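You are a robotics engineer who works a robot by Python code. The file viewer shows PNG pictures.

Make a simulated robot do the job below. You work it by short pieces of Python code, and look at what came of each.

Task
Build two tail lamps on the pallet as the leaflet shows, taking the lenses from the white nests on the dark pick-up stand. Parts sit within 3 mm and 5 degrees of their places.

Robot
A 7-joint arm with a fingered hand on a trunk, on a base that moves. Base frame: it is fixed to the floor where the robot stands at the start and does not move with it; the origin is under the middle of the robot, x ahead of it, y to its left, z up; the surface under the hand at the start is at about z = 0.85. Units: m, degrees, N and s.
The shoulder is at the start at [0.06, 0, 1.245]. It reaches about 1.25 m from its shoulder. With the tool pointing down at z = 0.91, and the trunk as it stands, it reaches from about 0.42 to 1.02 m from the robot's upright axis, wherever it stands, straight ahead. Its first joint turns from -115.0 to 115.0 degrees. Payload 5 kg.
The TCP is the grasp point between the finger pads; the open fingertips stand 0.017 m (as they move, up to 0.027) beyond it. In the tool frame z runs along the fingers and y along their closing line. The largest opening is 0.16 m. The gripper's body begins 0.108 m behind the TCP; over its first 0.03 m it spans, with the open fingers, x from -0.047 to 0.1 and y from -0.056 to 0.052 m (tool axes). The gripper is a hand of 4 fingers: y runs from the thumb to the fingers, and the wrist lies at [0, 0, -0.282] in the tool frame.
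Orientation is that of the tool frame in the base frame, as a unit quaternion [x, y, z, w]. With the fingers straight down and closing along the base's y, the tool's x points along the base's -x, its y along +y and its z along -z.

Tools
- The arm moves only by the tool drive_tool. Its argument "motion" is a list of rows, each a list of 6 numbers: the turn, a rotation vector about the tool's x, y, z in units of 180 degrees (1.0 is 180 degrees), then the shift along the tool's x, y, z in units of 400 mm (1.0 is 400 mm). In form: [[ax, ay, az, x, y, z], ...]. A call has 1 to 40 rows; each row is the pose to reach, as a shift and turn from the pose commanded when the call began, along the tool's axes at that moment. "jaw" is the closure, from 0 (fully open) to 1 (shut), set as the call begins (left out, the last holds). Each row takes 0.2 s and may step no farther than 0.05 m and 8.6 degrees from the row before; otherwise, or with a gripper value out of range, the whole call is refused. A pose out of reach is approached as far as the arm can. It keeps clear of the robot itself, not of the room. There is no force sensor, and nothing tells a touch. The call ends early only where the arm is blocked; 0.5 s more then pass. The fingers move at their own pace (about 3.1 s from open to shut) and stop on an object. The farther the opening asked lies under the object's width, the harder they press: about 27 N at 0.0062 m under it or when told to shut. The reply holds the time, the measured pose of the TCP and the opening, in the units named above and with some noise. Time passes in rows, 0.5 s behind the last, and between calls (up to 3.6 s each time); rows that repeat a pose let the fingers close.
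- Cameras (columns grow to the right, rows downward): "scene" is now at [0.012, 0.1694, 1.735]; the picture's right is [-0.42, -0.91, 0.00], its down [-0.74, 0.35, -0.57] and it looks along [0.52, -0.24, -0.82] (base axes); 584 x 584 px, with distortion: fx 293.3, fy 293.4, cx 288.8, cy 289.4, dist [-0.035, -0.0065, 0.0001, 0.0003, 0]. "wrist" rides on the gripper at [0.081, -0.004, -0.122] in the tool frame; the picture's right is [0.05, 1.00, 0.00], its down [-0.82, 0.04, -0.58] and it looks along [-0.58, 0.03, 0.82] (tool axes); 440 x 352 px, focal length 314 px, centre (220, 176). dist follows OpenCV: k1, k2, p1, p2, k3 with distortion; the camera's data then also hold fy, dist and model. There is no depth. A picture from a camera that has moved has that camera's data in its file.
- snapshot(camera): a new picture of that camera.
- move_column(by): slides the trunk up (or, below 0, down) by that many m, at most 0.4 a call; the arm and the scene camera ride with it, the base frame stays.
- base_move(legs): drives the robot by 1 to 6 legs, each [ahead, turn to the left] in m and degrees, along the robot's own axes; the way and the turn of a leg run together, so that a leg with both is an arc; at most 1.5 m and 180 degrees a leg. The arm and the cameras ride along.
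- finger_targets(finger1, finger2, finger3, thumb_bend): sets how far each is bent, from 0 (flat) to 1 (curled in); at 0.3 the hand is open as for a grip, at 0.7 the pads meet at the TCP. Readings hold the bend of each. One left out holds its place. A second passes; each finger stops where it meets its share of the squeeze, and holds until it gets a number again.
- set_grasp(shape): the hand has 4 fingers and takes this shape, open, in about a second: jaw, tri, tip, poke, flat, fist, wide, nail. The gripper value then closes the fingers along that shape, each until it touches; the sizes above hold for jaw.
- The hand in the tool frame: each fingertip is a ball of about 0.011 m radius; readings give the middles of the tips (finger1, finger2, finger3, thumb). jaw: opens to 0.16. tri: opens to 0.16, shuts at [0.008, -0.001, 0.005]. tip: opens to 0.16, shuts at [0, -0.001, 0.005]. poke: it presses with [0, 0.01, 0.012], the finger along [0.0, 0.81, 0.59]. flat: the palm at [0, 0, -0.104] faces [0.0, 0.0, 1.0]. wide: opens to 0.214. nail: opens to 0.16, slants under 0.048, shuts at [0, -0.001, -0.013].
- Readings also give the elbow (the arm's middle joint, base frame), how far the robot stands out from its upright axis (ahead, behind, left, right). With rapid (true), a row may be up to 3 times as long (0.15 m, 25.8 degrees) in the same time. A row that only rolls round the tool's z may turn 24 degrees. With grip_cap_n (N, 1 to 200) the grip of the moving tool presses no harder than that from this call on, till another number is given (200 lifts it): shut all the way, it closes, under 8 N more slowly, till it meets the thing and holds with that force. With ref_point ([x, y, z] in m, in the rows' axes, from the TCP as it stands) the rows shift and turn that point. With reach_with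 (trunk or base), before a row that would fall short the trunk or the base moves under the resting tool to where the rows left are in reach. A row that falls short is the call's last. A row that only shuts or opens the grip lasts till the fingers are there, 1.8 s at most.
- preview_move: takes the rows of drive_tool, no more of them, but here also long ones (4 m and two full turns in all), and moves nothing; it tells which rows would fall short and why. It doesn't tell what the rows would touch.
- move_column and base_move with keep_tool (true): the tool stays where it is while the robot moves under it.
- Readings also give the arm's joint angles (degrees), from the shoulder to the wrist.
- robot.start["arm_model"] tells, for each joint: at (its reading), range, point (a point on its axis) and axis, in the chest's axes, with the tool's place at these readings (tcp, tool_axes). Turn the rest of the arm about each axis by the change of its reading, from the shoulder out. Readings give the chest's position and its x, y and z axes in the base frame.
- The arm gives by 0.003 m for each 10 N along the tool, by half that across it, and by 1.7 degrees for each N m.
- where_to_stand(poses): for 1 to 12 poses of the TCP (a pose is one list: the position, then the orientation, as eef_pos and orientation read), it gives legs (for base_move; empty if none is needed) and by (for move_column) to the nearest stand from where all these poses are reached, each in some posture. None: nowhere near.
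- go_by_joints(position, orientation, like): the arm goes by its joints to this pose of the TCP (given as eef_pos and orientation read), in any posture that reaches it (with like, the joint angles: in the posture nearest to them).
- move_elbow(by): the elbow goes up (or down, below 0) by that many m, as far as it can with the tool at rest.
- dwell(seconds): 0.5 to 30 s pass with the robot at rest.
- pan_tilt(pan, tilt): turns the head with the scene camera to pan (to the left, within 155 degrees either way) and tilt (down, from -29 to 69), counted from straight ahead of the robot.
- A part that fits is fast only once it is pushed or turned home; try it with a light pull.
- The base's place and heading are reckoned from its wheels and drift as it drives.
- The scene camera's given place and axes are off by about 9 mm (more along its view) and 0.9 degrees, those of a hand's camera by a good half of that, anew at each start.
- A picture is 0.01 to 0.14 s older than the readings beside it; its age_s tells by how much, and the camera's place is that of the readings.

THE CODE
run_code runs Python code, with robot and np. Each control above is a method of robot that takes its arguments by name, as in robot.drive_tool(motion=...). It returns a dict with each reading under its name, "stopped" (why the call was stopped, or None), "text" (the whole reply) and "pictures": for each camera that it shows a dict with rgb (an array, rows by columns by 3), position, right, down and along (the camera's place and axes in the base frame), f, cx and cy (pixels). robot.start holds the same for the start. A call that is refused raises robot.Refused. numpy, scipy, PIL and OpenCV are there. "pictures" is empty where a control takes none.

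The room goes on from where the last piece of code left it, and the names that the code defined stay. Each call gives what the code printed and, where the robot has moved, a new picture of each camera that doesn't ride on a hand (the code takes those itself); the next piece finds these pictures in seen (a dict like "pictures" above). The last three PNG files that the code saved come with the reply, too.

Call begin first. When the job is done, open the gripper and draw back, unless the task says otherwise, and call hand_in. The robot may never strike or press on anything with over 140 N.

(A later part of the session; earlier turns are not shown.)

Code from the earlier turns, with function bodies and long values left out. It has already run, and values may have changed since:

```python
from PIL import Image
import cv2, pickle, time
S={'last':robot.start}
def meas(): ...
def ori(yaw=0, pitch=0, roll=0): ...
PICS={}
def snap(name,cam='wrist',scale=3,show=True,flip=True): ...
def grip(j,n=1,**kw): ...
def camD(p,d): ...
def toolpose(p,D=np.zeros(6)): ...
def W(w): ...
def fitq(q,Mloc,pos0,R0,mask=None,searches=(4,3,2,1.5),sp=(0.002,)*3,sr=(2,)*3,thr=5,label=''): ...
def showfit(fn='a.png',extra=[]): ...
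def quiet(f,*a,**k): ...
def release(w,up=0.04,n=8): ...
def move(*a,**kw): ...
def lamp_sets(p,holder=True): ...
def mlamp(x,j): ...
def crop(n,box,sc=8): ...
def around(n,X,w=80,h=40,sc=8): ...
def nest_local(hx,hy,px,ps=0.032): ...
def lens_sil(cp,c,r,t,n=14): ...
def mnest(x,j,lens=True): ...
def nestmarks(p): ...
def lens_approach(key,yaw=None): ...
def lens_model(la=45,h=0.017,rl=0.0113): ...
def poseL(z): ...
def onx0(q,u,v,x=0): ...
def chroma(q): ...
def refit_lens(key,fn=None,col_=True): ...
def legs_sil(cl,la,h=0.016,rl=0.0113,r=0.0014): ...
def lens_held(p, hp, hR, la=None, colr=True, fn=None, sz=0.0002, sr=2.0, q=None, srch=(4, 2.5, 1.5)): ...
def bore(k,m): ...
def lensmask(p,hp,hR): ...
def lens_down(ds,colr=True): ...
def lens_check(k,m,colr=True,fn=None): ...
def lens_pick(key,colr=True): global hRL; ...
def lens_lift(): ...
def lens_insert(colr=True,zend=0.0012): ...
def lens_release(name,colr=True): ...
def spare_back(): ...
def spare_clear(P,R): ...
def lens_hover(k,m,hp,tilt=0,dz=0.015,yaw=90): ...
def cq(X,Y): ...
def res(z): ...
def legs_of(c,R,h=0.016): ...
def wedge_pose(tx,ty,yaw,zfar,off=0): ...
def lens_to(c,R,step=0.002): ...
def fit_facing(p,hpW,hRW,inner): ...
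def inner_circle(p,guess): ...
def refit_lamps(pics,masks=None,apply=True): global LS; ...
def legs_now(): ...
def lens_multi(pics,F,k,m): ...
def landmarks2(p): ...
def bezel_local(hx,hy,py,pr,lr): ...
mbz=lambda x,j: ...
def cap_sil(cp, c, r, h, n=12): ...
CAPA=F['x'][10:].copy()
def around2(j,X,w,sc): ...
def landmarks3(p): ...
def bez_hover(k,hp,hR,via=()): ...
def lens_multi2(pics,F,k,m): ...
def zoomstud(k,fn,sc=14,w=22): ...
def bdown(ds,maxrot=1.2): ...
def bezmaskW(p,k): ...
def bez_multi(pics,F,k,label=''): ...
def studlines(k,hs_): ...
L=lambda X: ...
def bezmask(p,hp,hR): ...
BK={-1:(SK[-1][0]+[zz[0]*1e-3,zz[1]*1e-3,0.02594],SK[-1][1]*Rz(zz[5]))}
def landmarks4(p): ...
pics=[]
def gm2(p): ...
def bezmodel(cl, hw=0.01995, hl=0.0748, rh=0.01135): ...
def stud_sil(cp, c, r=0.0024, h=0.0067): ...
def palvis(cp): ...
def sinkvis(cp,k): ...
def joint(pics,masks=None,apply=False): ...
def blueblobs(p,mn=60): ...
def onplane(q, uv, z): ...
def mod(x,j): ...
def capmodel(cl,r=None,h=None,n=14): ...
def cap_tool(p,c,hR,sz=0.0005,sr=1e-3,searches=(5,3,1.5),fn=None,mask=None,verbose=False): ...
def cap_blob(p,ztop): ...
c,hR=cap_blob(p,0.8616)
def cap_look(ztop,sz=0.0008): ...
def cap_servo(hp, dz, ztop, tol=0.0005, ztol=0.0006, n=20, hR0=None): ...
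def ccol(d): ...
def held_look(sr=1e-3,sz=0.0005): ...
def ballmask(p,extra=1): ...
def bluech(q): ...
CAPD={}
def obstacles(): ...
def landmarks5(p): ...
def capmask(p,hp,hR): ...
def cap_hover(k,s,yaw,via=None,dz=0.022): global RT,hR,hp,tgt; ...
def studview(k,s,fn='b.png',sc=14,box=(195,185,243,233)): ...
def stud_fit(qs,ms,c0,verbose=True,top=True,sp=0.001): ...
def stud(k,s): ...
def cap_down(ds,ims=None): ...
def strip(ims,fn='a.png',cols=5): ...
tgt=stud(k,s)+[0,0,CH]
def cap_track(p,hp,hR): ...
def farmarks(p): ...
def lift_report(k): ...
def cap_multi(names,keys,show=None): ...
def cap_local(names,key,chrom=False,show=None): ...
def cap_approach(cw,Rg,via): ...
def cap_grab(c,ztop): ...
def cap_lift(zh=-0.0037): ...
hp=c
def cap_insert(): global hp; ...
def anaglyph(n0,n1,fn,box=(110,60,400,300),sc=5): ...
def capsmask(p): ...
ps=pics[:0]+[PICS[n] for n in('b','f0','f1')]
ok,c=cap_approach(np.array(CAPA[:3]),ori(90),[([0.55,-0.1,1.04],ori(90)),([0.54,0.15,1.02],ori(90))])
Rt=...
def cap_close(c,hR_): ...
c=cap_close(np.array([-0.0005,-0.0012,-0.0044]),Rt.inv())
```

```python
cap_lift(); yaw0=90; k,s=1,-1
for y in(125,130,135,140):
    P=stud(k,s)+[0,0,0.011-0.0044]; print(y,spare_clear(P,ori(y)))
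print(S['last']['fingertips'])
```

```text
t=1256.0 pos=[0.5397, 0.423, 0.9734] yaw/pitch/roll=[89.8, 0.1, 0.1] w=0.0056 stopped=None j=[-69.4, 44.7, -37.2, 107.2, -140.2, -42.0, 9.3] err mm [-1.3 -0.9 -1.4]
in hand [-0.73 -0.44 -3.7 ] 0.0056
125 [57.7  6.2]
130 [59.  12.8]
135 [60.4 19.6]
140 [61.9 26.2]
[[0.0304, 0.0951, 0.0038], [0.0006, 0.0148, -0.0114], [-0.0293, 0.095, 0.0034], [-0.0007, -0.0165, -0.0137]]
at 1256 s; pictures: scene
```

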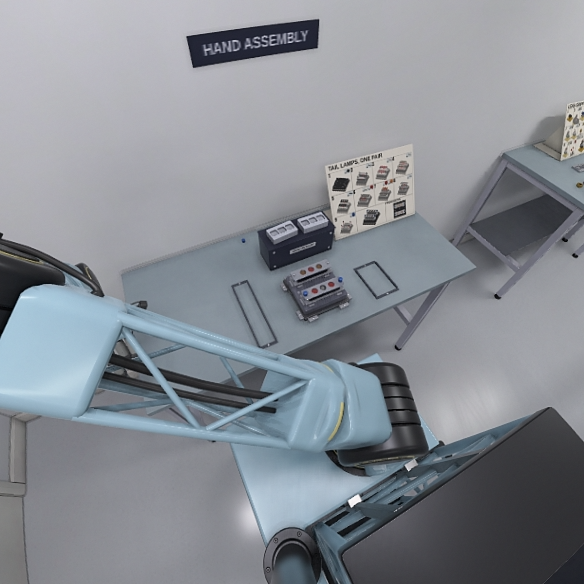

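```python
e,a=cap_hover(k,s,132,via=[([0.55,0.1,1.03],ori(90)),([0.56,-0.15,1.03],ori(105))])
c,R=cap_tool(S['p'],hp,hR,sz=1e-6,searches=(3,1.5),verbose=True); hp=c
showfit(); studview(k,s,sc=18)
q=camD(S['p'],S['F']['D'][0]); m=capsmask(S['p'])|capmask(S['p'],hp,hR)
po=fitq(q,bezmodel(None,0.01988,0.07476,0.0113),*BK[k],mask=m,sp=(.001,.001,1e-6),sr=(1e-3,1e-3,.5),searches=(2,1.5))
print(np.round(cap_tool(S['p'],hp,hR,sz=0.003,searches=(2,1.5))[0]*1e3,2))
```

```text
clear [60.6 16.6]
t=1263.2 pos=[0.5889, -0.2598, 0.985] yaw/pitch/roll=[131.8, -0.1, -0.2] w=0.0056 stopped=None j=[-0.4, 38.2, -33.4, 115.1, -145.1, -36.6, -98.2] err mm [ 3.1 -0.4  0.1]
 servo 0 [ 1.42 -1.49 40.91] [ 0.17 -0.2  -0.07] end 2.05 0.17 267
 servo 3 [-1.000e-02 -3.900e-01  3.227e+01] [-0.   -0.27 -0.11] end 0.39 0.2 263
 servo 0 [-0.05 -0.35 32.13] [ 0.01 -0.24 -0.11] end 0.35 0.19 267
 servo 1 [-0.11  0.05 23.12] [ 0.04 -0.23 -0.05] end 0.12 0.2 265
 dpos [-0.18 -0.14  0.  ] drot [-0. -0. -0.] rms 0.1 22 / 38
 dpos [-0.01  0.18  0.  ] drot [-0.   -0.   -0.07] rms 0.127 19 / 168
[-1.4  -0.51 -2.91]
at 1266 s; pictures: scene, a.png, b.png
```

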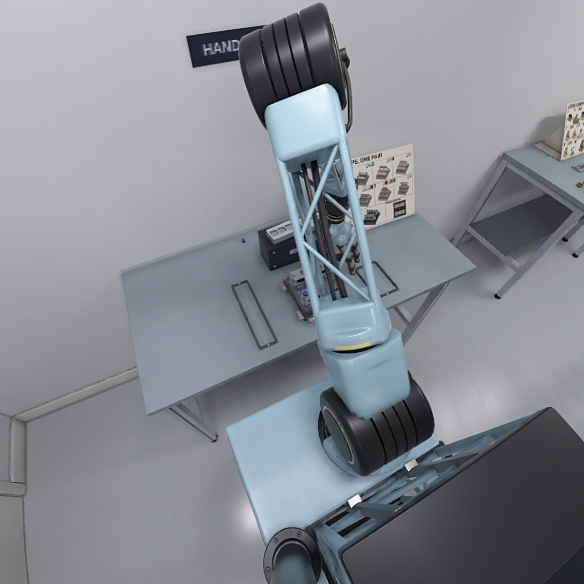

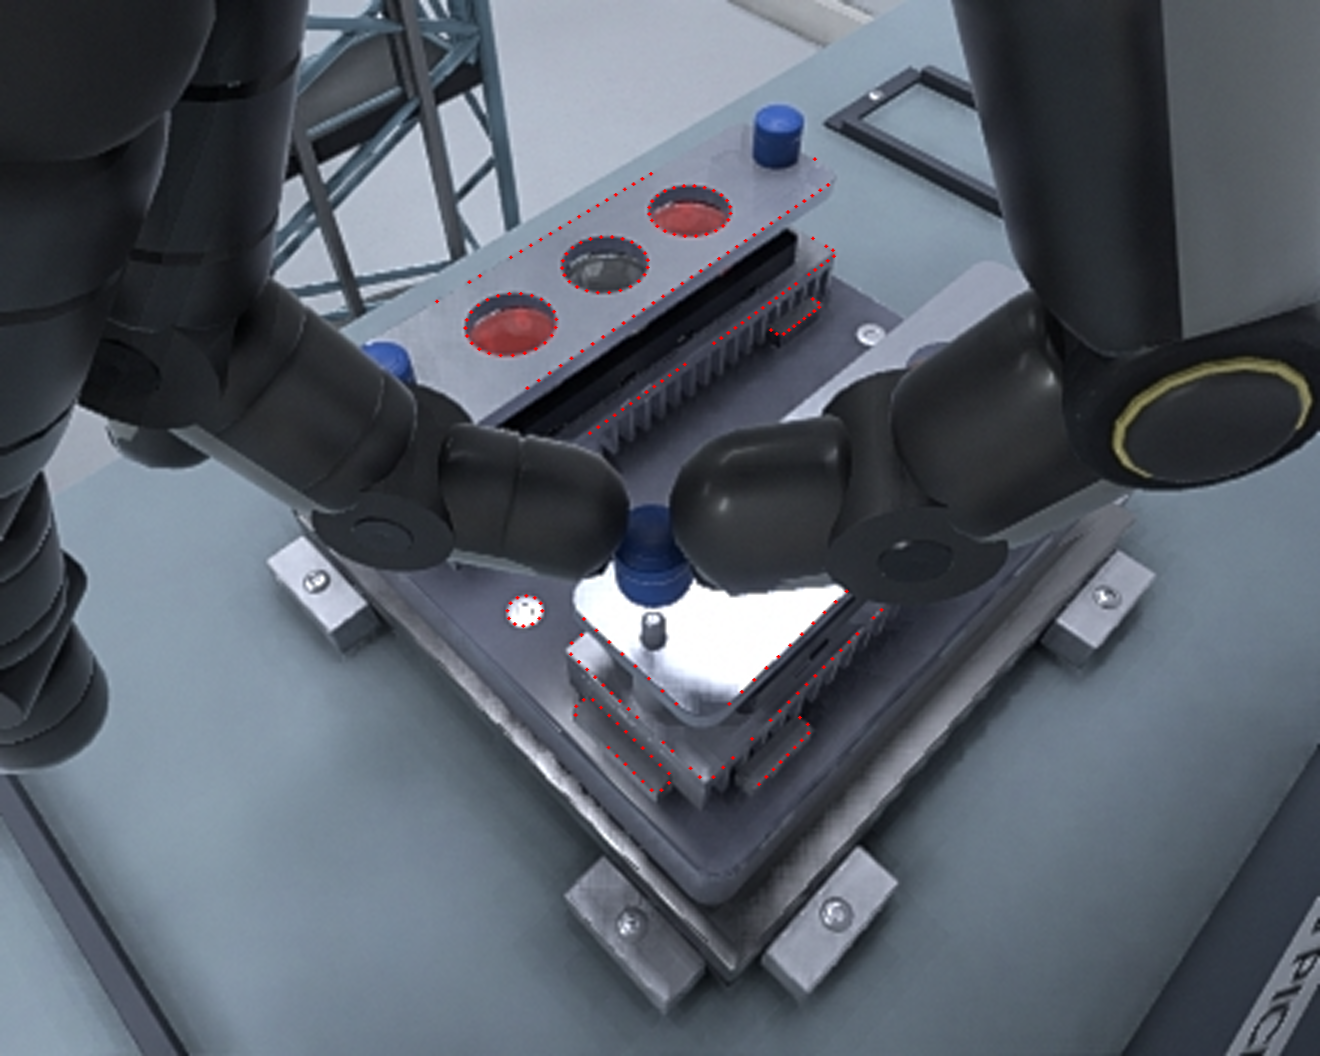

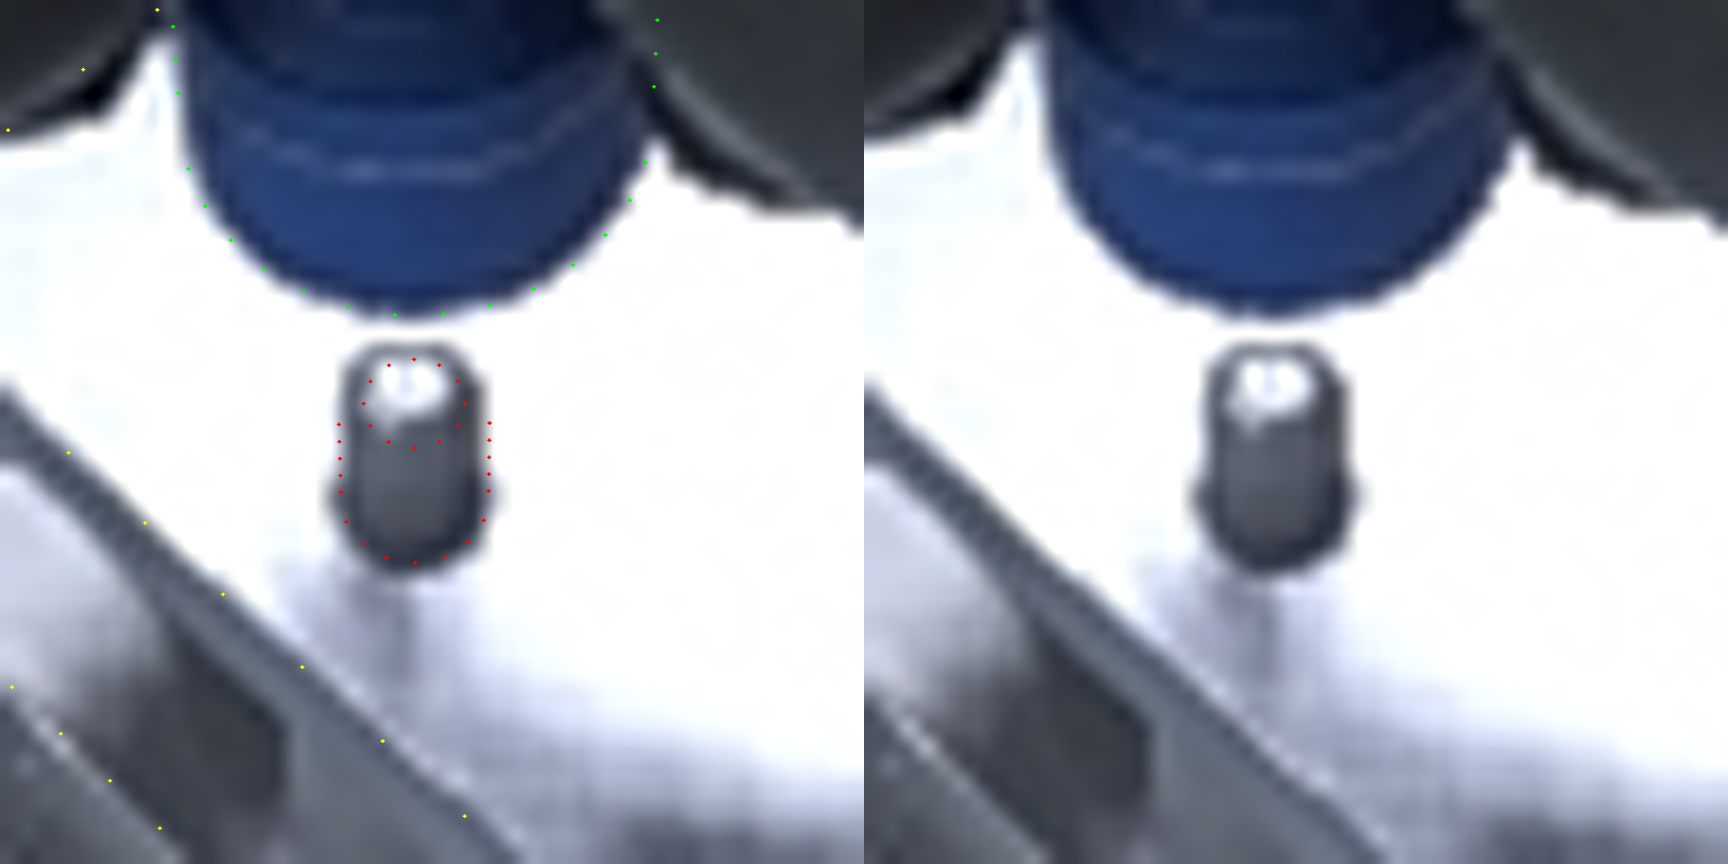

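```python
hp=np.array([-0.00073,-0.00055,-0.0037]); tgt=tgt+0.00025*np.array([-0.669,0.743,0])
e=cap_insert()
```

```text
servo 0 [ 0.18 -0.07 23.18] [ 0.04 -0.24 -0.04] end 0.19 0.21 266
 servo 6 [-0.1  -0.05  9.69] [ 0.1  -0.28 -0.15] end 0.11 0.2 271
held [-0.82 -0.62 -3.7 ]
 col -1.5 [0.25 0.15 8.38] [ 0.05 -0.33 -0.09] 0.22 269 0.0063 None
      held [-0.77 -0.67 -3.7 ] tool e [0.19 0.03 8.38] col -1.5
 col -1.5 [0.33 0.24 7.  ] [-0.02 -0.39 -0.14] 0.26 290 0.0063 None
      held [-0.73 -0.64 -3.7 ] tool e [0.27 0.18 7.  ] col -3.0
 col -1.0 [0.48 0.26 5.51] [-0.03 -0.37 -0.07] 0.25 291 0.0064 None
      held [-0.82 -0.69 -3.7 ] tool e [0.43 0.09 5.51] col -4.0
 col -1.0 [0.18 0.16 4.73] [-0.01 -0.5  -0.16] 0.26 296 0.0063 None
      held [-1.02 -0.71 -3.7 ] tool e [ 0.26 -0.16  4.73] col -5.0
 col -1.0 [0.46 0.07 5.07] [-0.04 -0.5  -0.15] 0.24 294 0.0056 None
      held [-0.79 -0.82 -3.7 ] tool e [ 0.3  -0.16  5.07] col -6.0
stalled, lag 1.37
at 1272 s; pictures: scene, a.png
```

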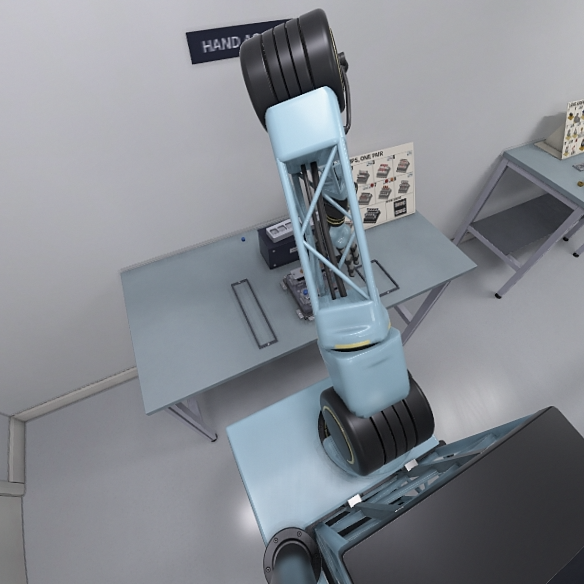

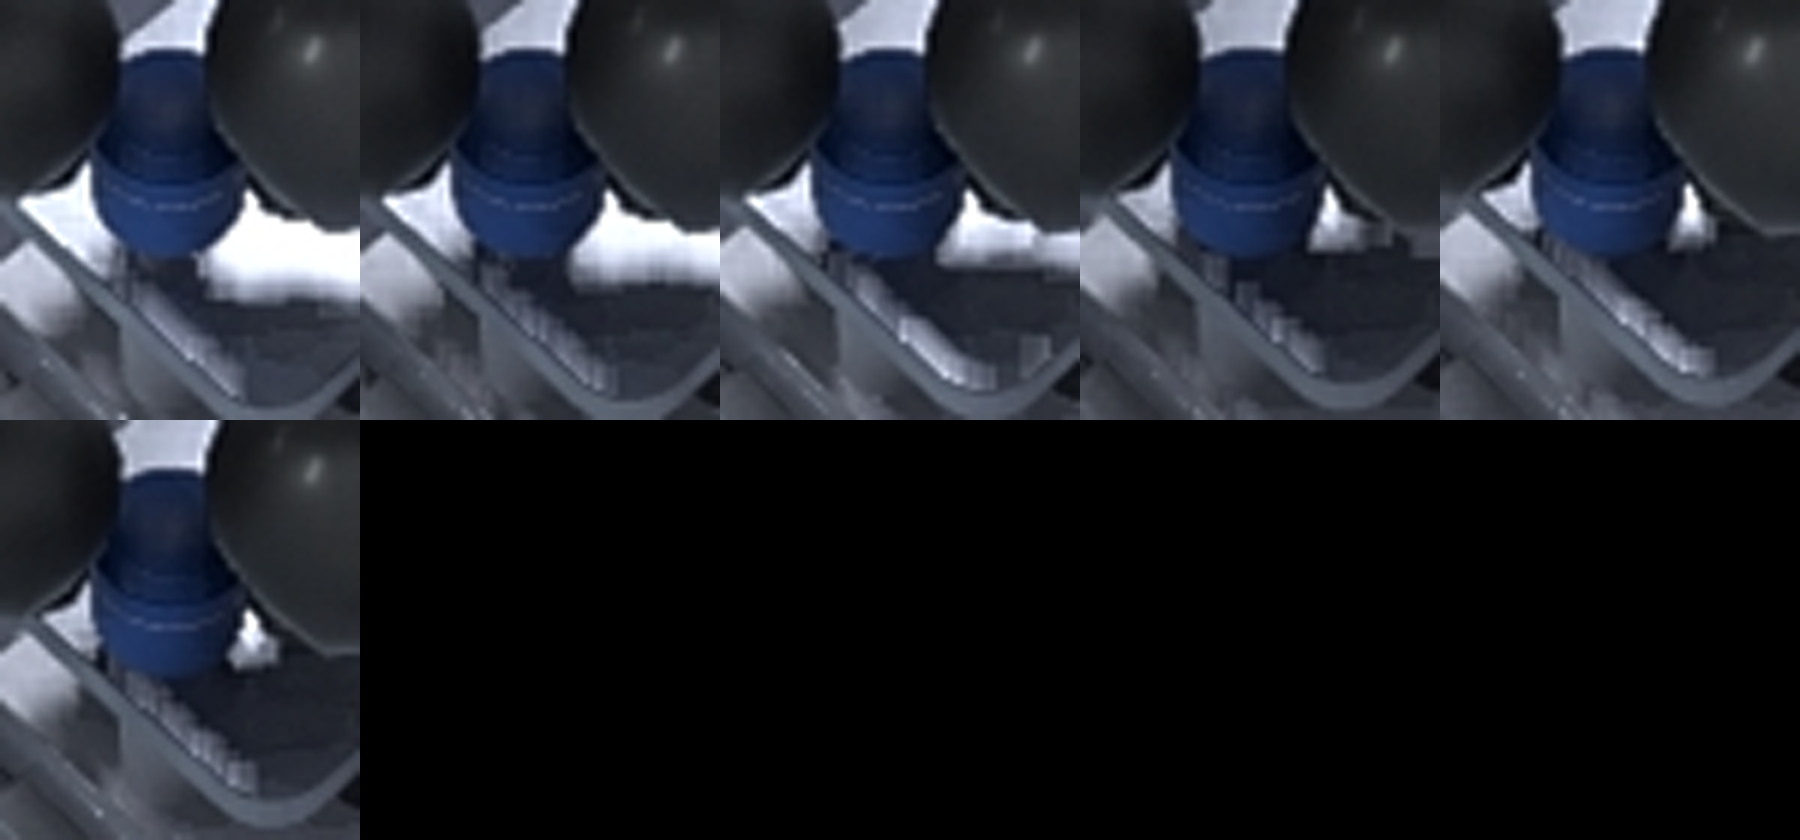

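```python
ims=[]; e=cap_down([-0.0007,-0.0007],ims); strip(ims)
```

```text
col -0.7 [0.49 0.04 3.28] [ 0.   -0.38 -0.12] 0.2 296 0.0055 None
      held [-0.74 -0.94 -3.7 ] tool e [ 0.2  -0.23  3.28] col -6.7
 col -0.7 [0.25 0.01 2.17] [ 0.02 -0.37 -0.13] 0.18 295 0.0055 None
      held [-0.83 -0.82 -3.7 ] tool e [ 0.12 -0.24  2.16] col -7.4
at 1273 s; pictures: scene, a.png
```

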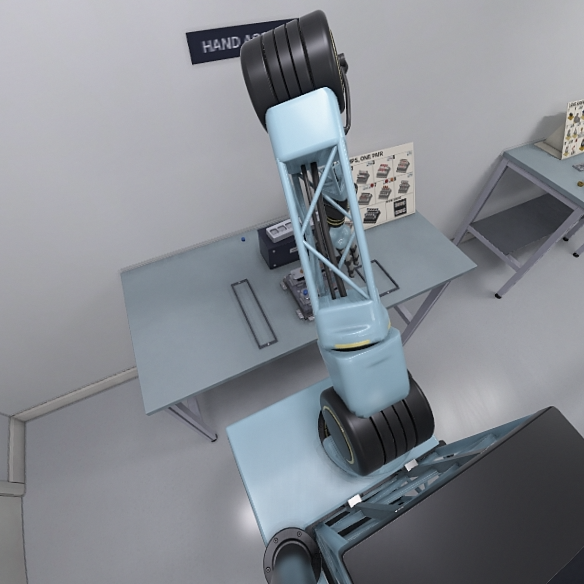

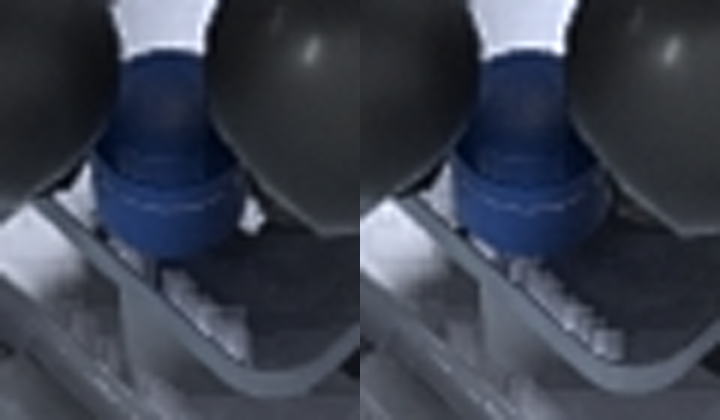

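```python
ims=[]; e=cap_down([-0.001]*3,ims)
r=grip(1.0,2,grip_cap_n=12)
e=cap_down([-0.002,-0.002,-0.0012],ims)
e=cap_down([0.0056],ims); r=grip(1.0,2,grip_cap_n=6); e=cap_down([0.0006],ims); lift_report(k); snap('u0',show=False)
for i in range(2):
    e=cap_down([0.0011],ims); lift_report(k)
snap('u1',show=False); anaglyph('u0','u1','b.png'); strip(ims,cols=5)
```

```text
col -1.0 [ 0.19 -0.    0.83] [ 0.07 -0.36 -0.13] 0.18 293 0.0054 None
      held [-0.82 -0.79 -3.7 ] tool e [ 0.07 -0.23  0.83] col -8.4
 col -1.0 [0.25 0.   0.98] [ 0.05 -0.38 -0.14] 0.19 293 0.0054 None
      held [-0.85 -0.87 -3.7 ] tool e [ 0.09 -0.3   0.98] col -9.4
 col -1.0 [-0.2  -0.19  0.59] [ 0.   -0.42 -0.14] 0.19 293 0.0055 None
      held [-0.66 -0.76 -3.7 ] tool e [-0.4  -0.27  0.59] col -10.4
 col -2.0 [-0.34 -0.13  0.38] [ 0.04 -0.48 -0.17] 0.18 292 0.0048 None
      held [-0.82 -0.57 -3.7 ] tool e [-0.3  -0.21  0.38] col -12.4
 col -2.0 [-0.2  -0.15  0.43] [-0.04 -0.59 -0.1 ] 0.18 290 0.0057 None
      held [-0.9  -0.42 -3.7 ] tool e [ 0.01 -0.18  0.43] col -14.4
 col -1.2 [-0.65  0.1  -0.2 ] [-0.02 -0.6  -0.15] 0.19 296 0.0066 None
      held [-1.23 -0.23 -3.7 ] tool e [-0.08 -0.06 -0.2 ] col -15.6
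 col 5.6 [-0.4  -0.18  0.27] [ 0.11 -0.34 -0.17] 0.18 297 0.0051 None
      held [-0.76 -0.33 -3.7 ] tool e [-0.21 -0.05  0.27] col -10.0
 col 0.6 [-0.36 -0.17  0.42] [ 0.08 -0.37 -0.16] 0.17 295 0.0054 None
      held [-0.79 -0.49 -3.7 ] tool e [-0.28 -0.17  0.42] col -9.4
      >> cap e [-0.39 -0.16  0.47] bezel end moved [0.15 0.06 0.32]
 col 1.1 [-0.18 -0.17  0.74] [ 0.09 -0.29 -0.16] 0.19 297 0.005 None
      held [-0.65 -0.51 -3.7 ] tool e [-0.2  -0.08  0.74] col -8.3
      >> cap e [-0.31 -0.16  0.91] bezel end moved [0.07 0.1  0.45]
 col 1.1 [ 0.21 -0.23  1.57] [ 0.05 -0.32 -0.08] 0.18 294 0.0049 None
      held [-0.61 -0.47 -3.7 ] tool e [ 0.19 -0.09  1.57] col -7.2
      >> cap e [-0.66 -0.07  1.02] bezel end moved [-0.51 -0.21  0.23]
at 1281 s; pictures: scene, b.png, a.png
```

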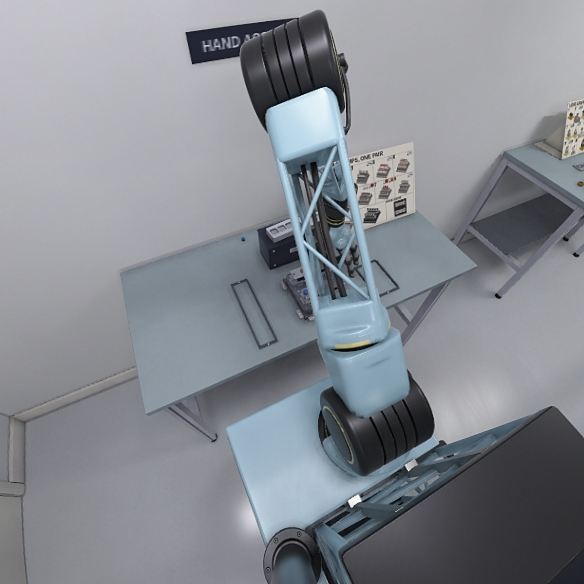

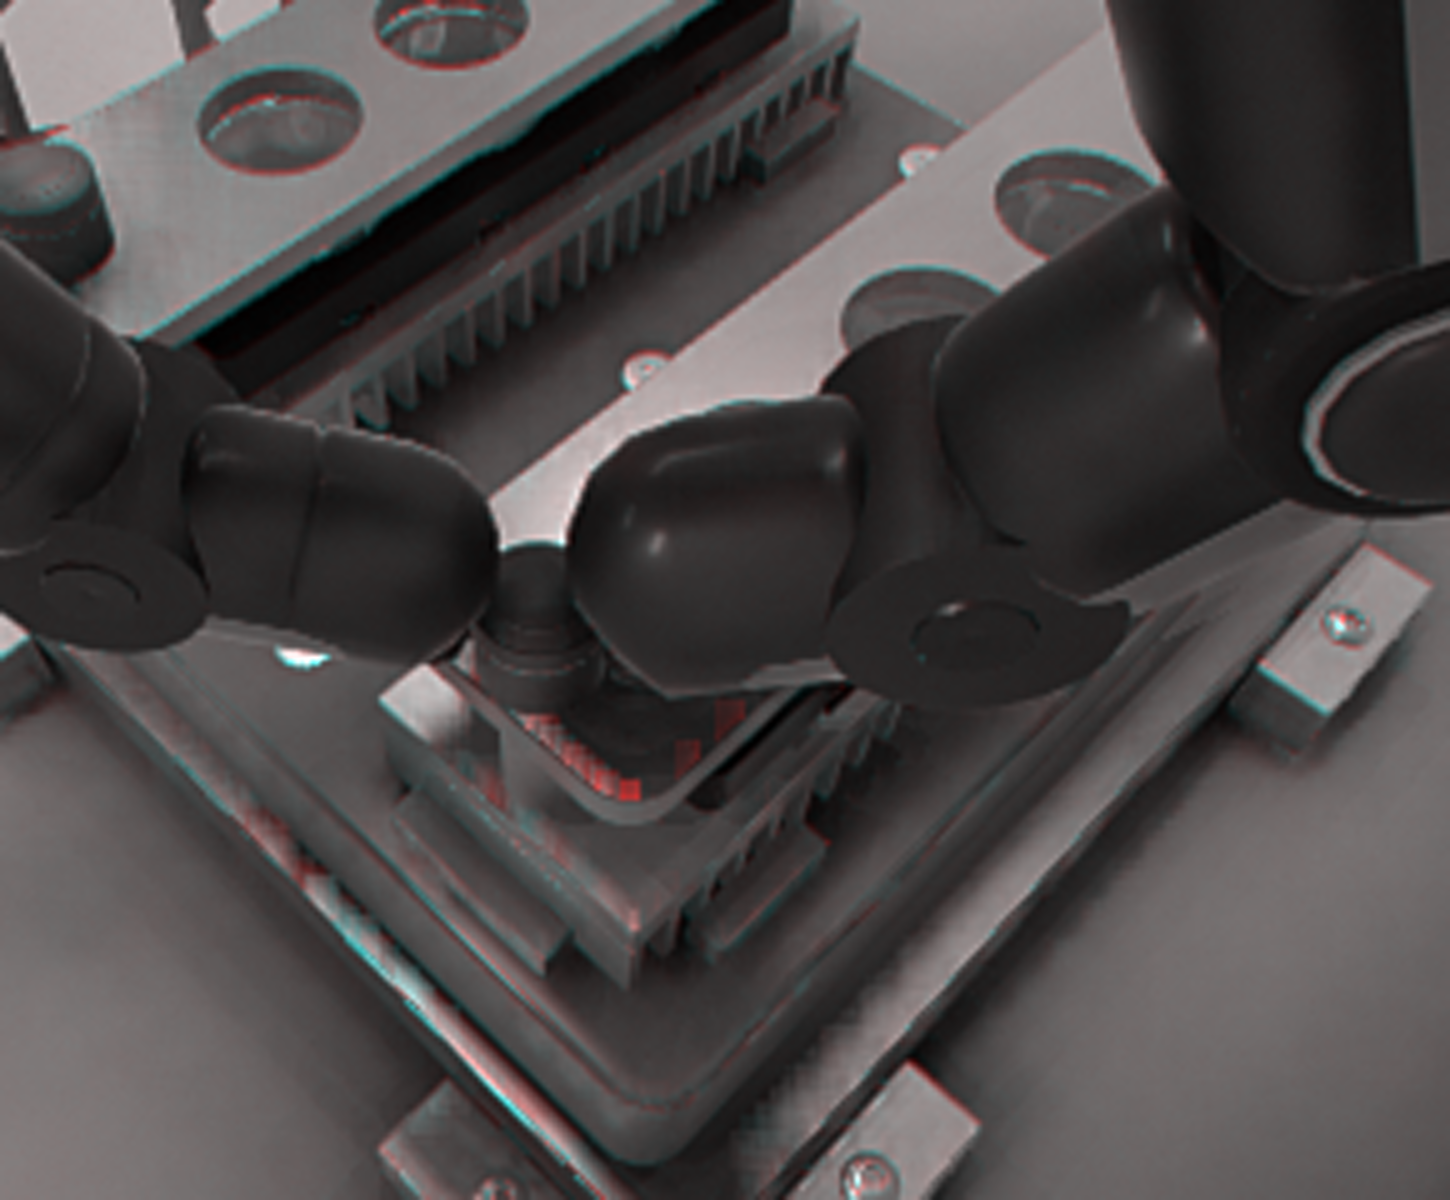

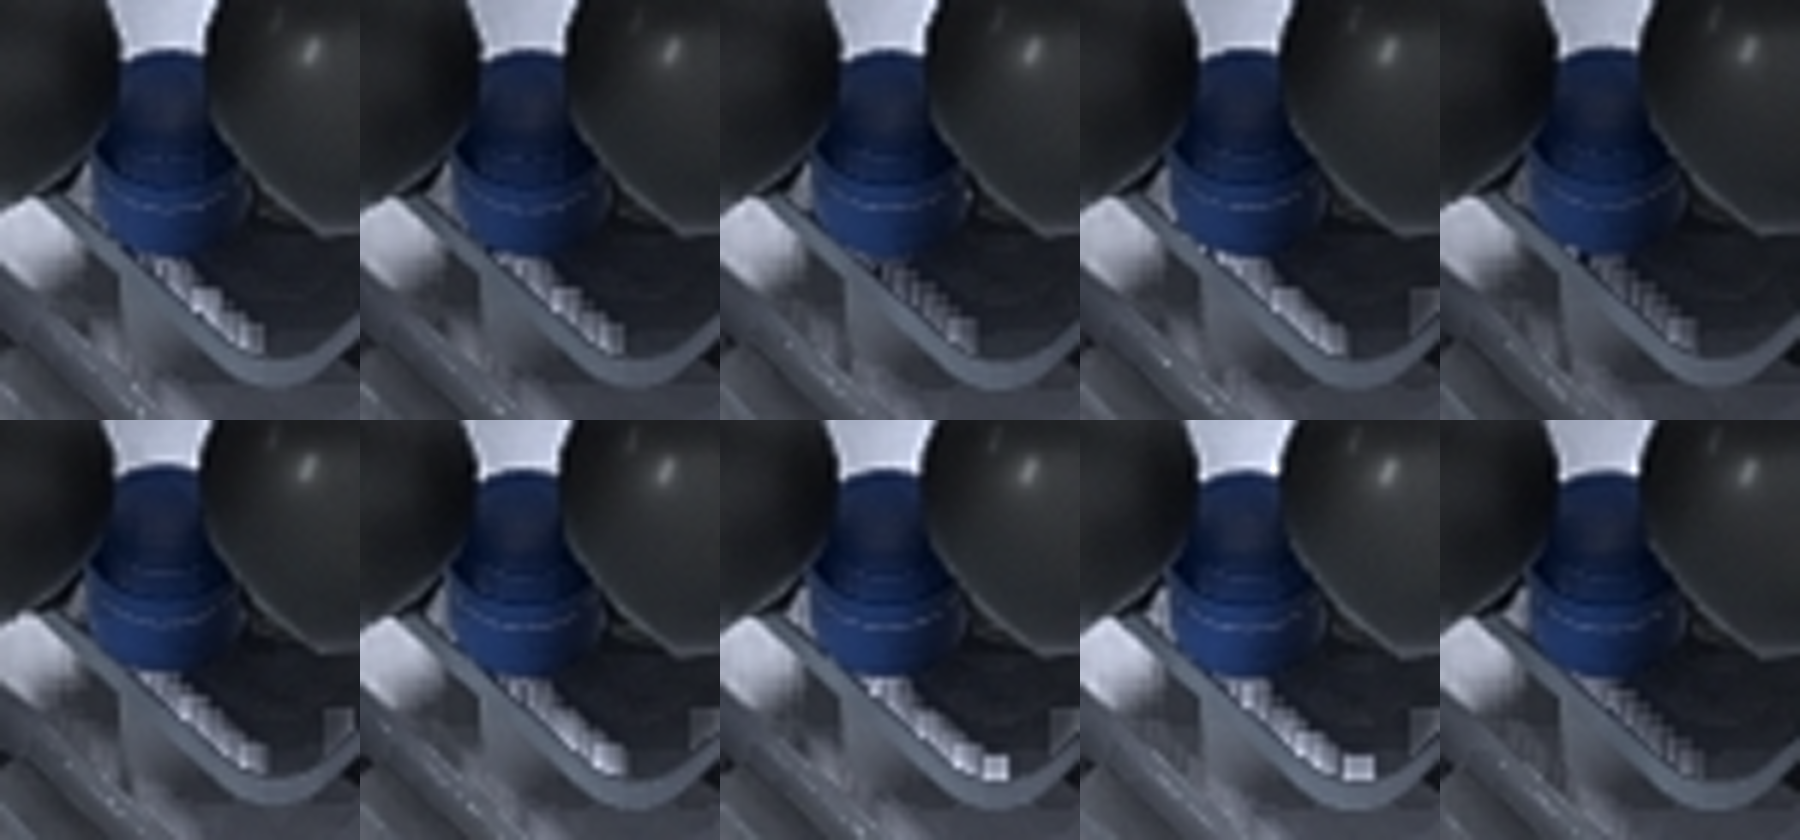

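```python
ims=[]
for i in range(2):
    e=cap_down([0.0009],ims); lift_report(k)
snap('u1',show=False); anaglyph('u0','u1','b.png'); strip(ims,cols=5)
```

```text
col 0.9 [ 1.09 -0.16  3.79] [-0.03 -0.29 -0.02] 0.27 302 0.0048 None
      held [-0.56 -0.45 -3.7 ] tool e [1.05 0.03 3.79] col -6.3
      >> cap e [-0.68  0.13  2.85] bezel end moved [-0.02  0.21  3.16]
 col 0.9 [ 1.1  -0.19  3.82] [-0.01 -0.29 -0.06] 0.3 299 0.0048 None
      held [-0.49 -0.56 -3.7 ] tool e [ 0.93 -0.02  3.82] col -5.4
      >> cap e [-0.58  0.15  2.95] bezel end moved [-0.08  0.25  3.08]
at 1282 s; pictures: scene, b.png, a.png
```

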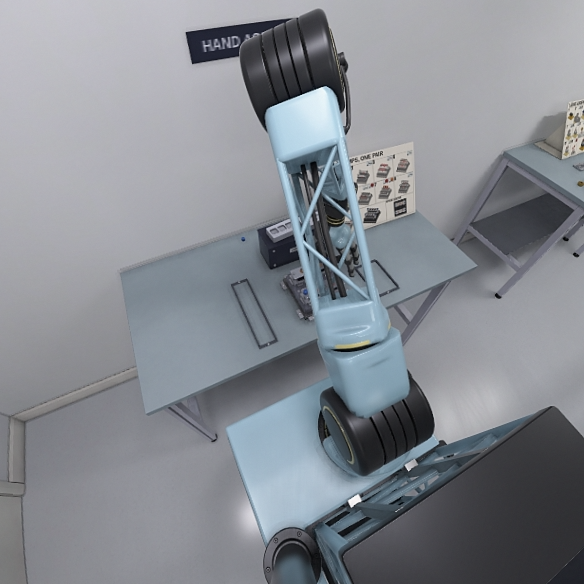

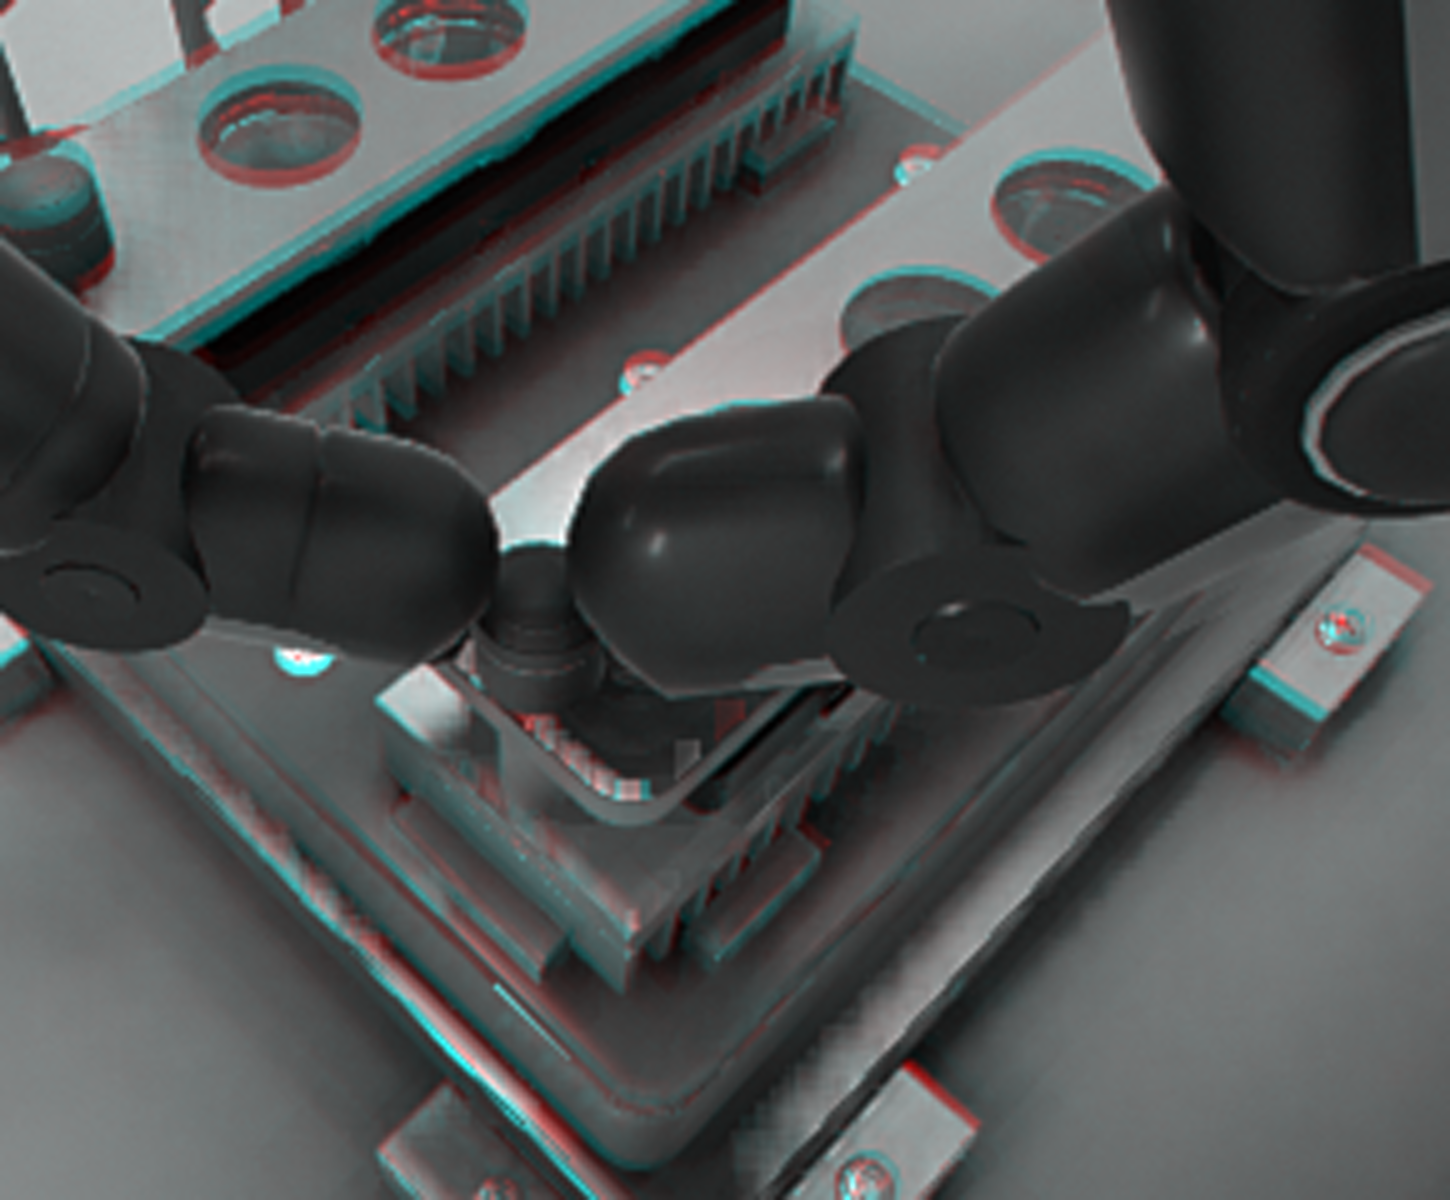

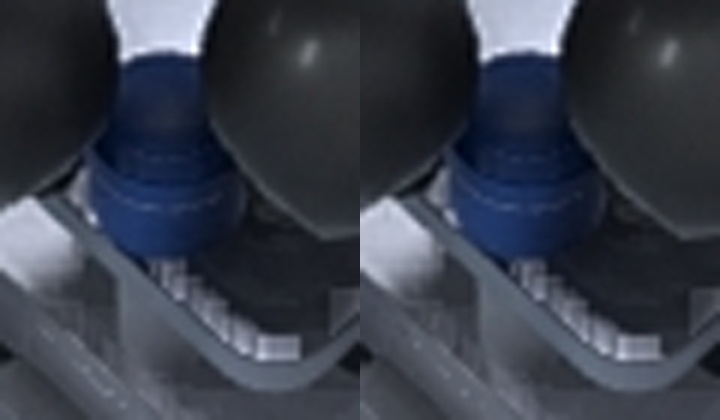

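```python
ims=[]; e=cap_down([-0.0012,-0.0012,-0.001,-0.0008],ims); lift_report(k)
CAPD[k,s]=True
release(0.018,0.03,n=4); snap('b')
```

```text
col -1.2 [ 0.96 -0.25  3.42] [-0.06 -0.29 -0.02] 0.24 295 0.0048 None
      held [-0.51 -0.43 -3.7 ] tool e [ 0.91 -0.    3.42] col -6.6
 col -1.2 [ 0.19 -0.35  1.34] [ 0.09 -0.45 -0.17] 0.21 295 0.0048 None
      held [-0.6  -0.47 -3.7 ] tool e [ 0.16 -0.19  1.34] col -7.8
 col -1.0 [-0.18 -0.29  0.8 ] [ 0.13 -0.4  -0.21] 0.19 286 0.0048 None
      held [-0.66 -0.39 -3.7 ] tool e [-0.11 -0.13  0.8 ] col -8.8
 col -0.8 [-0.16 -0.24  0.7 ] [ 0.09 -0.46 -0.18] 0.18 294 0.0052 None
      held [-0.66 -0.44 -3.7 ] tool e [-0.12 -0.11  0.7 ] col -9.6
      >> cap e [-0.35 -0.13  0.59] bezel end moved [0.1  0.09 0.39]
0.0183
t=1287.8 pos=[0.5865, -0.2588, 0.9838] yaw/pitch/roll=[132.1, -0.2, -0.1] w=0.0183 stopped=None j=[-0.7, 38.1, -33.7, 115.5, -144.8, -36.5, -98.4] err mm [ 0.   0.2 -0.1]
at 1288 s; pictures: scene, b.png
```

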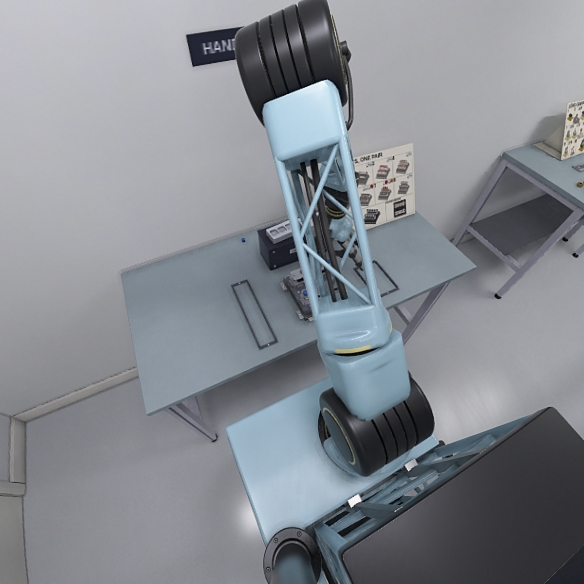

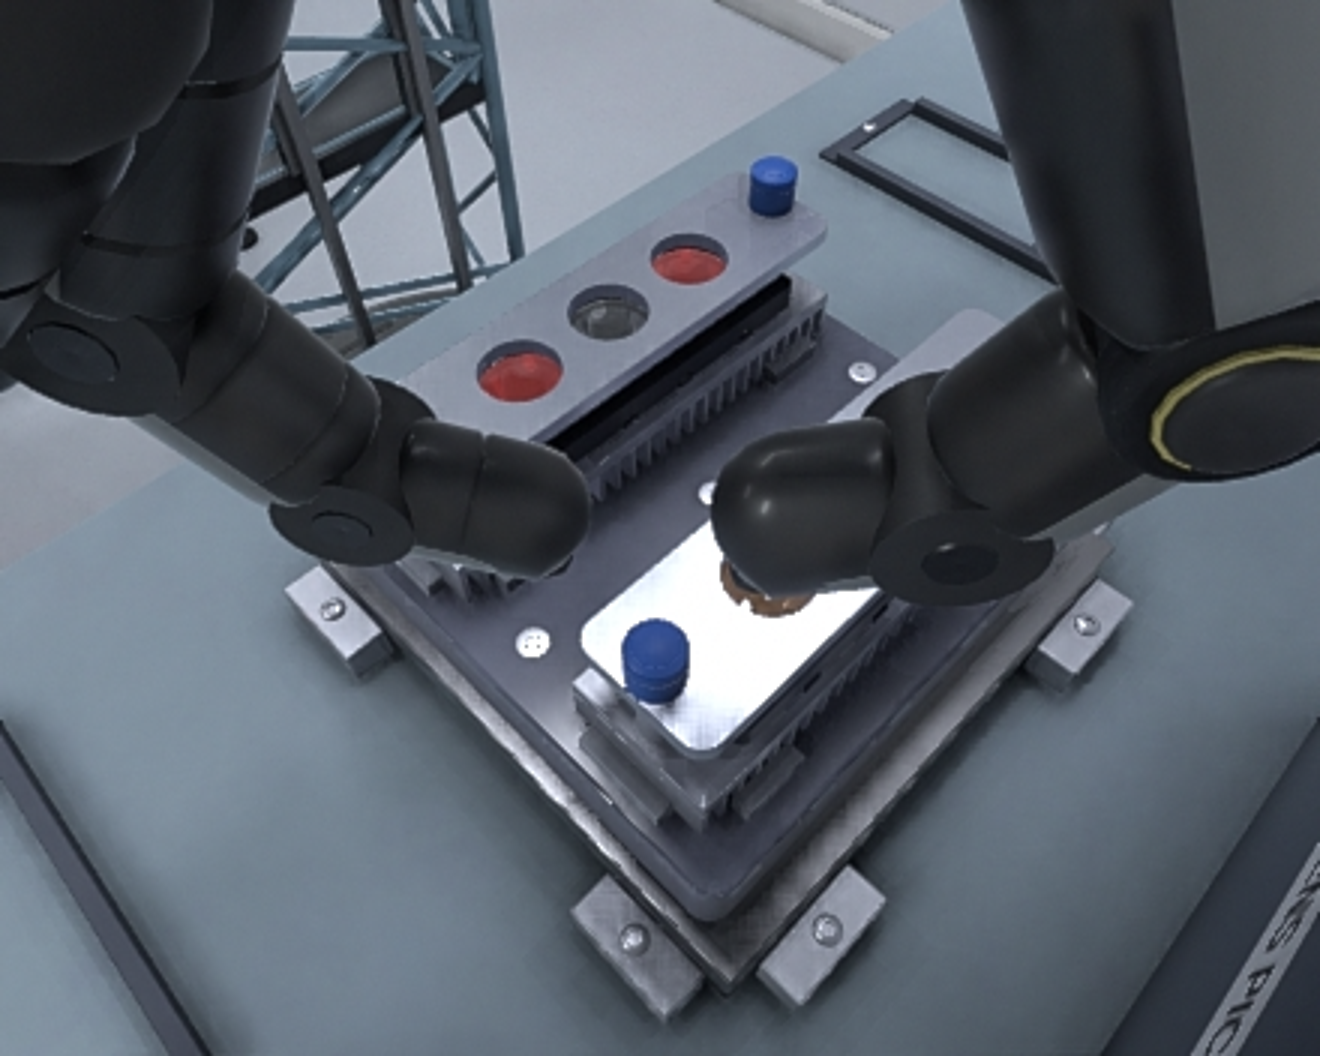

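```python
PICS['f0']=PICS['b']
move([0.56,-0.23,1.02],ori(100),jaw=W(0.12),hold=4); snap('f1',show=False)
move([0.56,-0.15,1.02],ori(50),hold=2); snap('f2',show=False)
move([0.58,-0.15,1.03],ori(0),hold=2); snap('f3',show=False)
ps=[PICS[n] for n in('f0','f1','f2','f3')]; FJ2=joint(ps,[capsmask(p) for p in ps],apply=True)
move(wps=[([0.62,0.02,1.06],ori(0)),([0.80,0.08,1.04],ori(0,10))],hold=2); snap('a')
p=snap('sc',cam='scene',show=False)
def sproj(p,X):
    X=np.atleast_2d(X)-p['position']; c=np.stack([X@np.array(p['right']),X@np.array(p['down']),X@np.array(p['along'])],1); x=c[:,:2]/c[:,2:]; r2=(x**2).sum(1,keepdims=True)
    return x*(1-0.035*r2-0.0065*r2**2)*p['f']+[p['cx'],p['cy']]
u,v=sproj(p,meas()[0]+[0,0,0.12])[0].astype(int); print(u,v)
Image.fromarray(cv2.resize(p['rgb'][v-70:v+70,u-80:u+80],None,fx=8,fy=8,interpolation=cv2.INTER_CUBIC)).save('b.png')
```

```text
t=1289.9 pos=[0.561, -0.2313, 1.0193] yaw/pitch/roll=[100.6, 0.1, -0.2] w=0.1169 stopped=None j=[-11.5, 35.2, -44.6, 120.4, -140.7, -39.8, -70.0] err mm [ 1.  -1.3 -0.7]
t=1292.0 pos=[0.5589, -0.1469, 1.0198] yaw/pitch/roll=[49.8, -0.1, -0.2] w=0.117 stopped=None j=[-29.6, 39.1, -56.9, 124.6, -130.0, -43.5, -21.0] err mm [-1.1  3.1 -0.2]
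t=1293.8 pos=[0.5791, -0.1517, 1.0285] yaw/pitch/roll=[-0.2, -0.1, -0.1] w=0.117 stopped=None j=[-35.0, 47.4, -66.8, 121.4, -122.4, -53.0, 24.1] err mm [-0.9 -1.7 -1.5]
1 sink [-0.01 -0.23  0.04] bezel-sink [ 0.41 -0.31 26.  ] rot [ 0.02 -0.79 -0.25] sinkyaw -0.28
-1 sink [-1.5  -1.17 -0.02] bezel-sink [ 0.78  1.16 25.98] rot [-0.1  -0.51 -0.28] sinkyaw -0.35
size [-0.07  0.04 -0.04] rms 0.132 1502
[[ 1.2 -0.   0.6 -0.1 -0.5  0.7]
 [ 1.  -0.2  0.8 -2.2  1.4  1.2]
 [-0.1 -0.3 -1.7 -0.   0.3  1.2]
 [ 0.5  0.3 -0.9  1.1 -0.5  0.3]]
t=1296.7 pos=[0.7998, 0.0826, 1.0396] yaw/pitch/roll=[0.0, 9.8, 0.0] w=0.117 stopped=None j=[-47.2, 57.2, -63.3, 97.1, -116.7, -55.8, 52.7] err mm [-0.2  2.6 -0.4]
206 197
at 1297 s; pictures: scene, a.png, b.png
```

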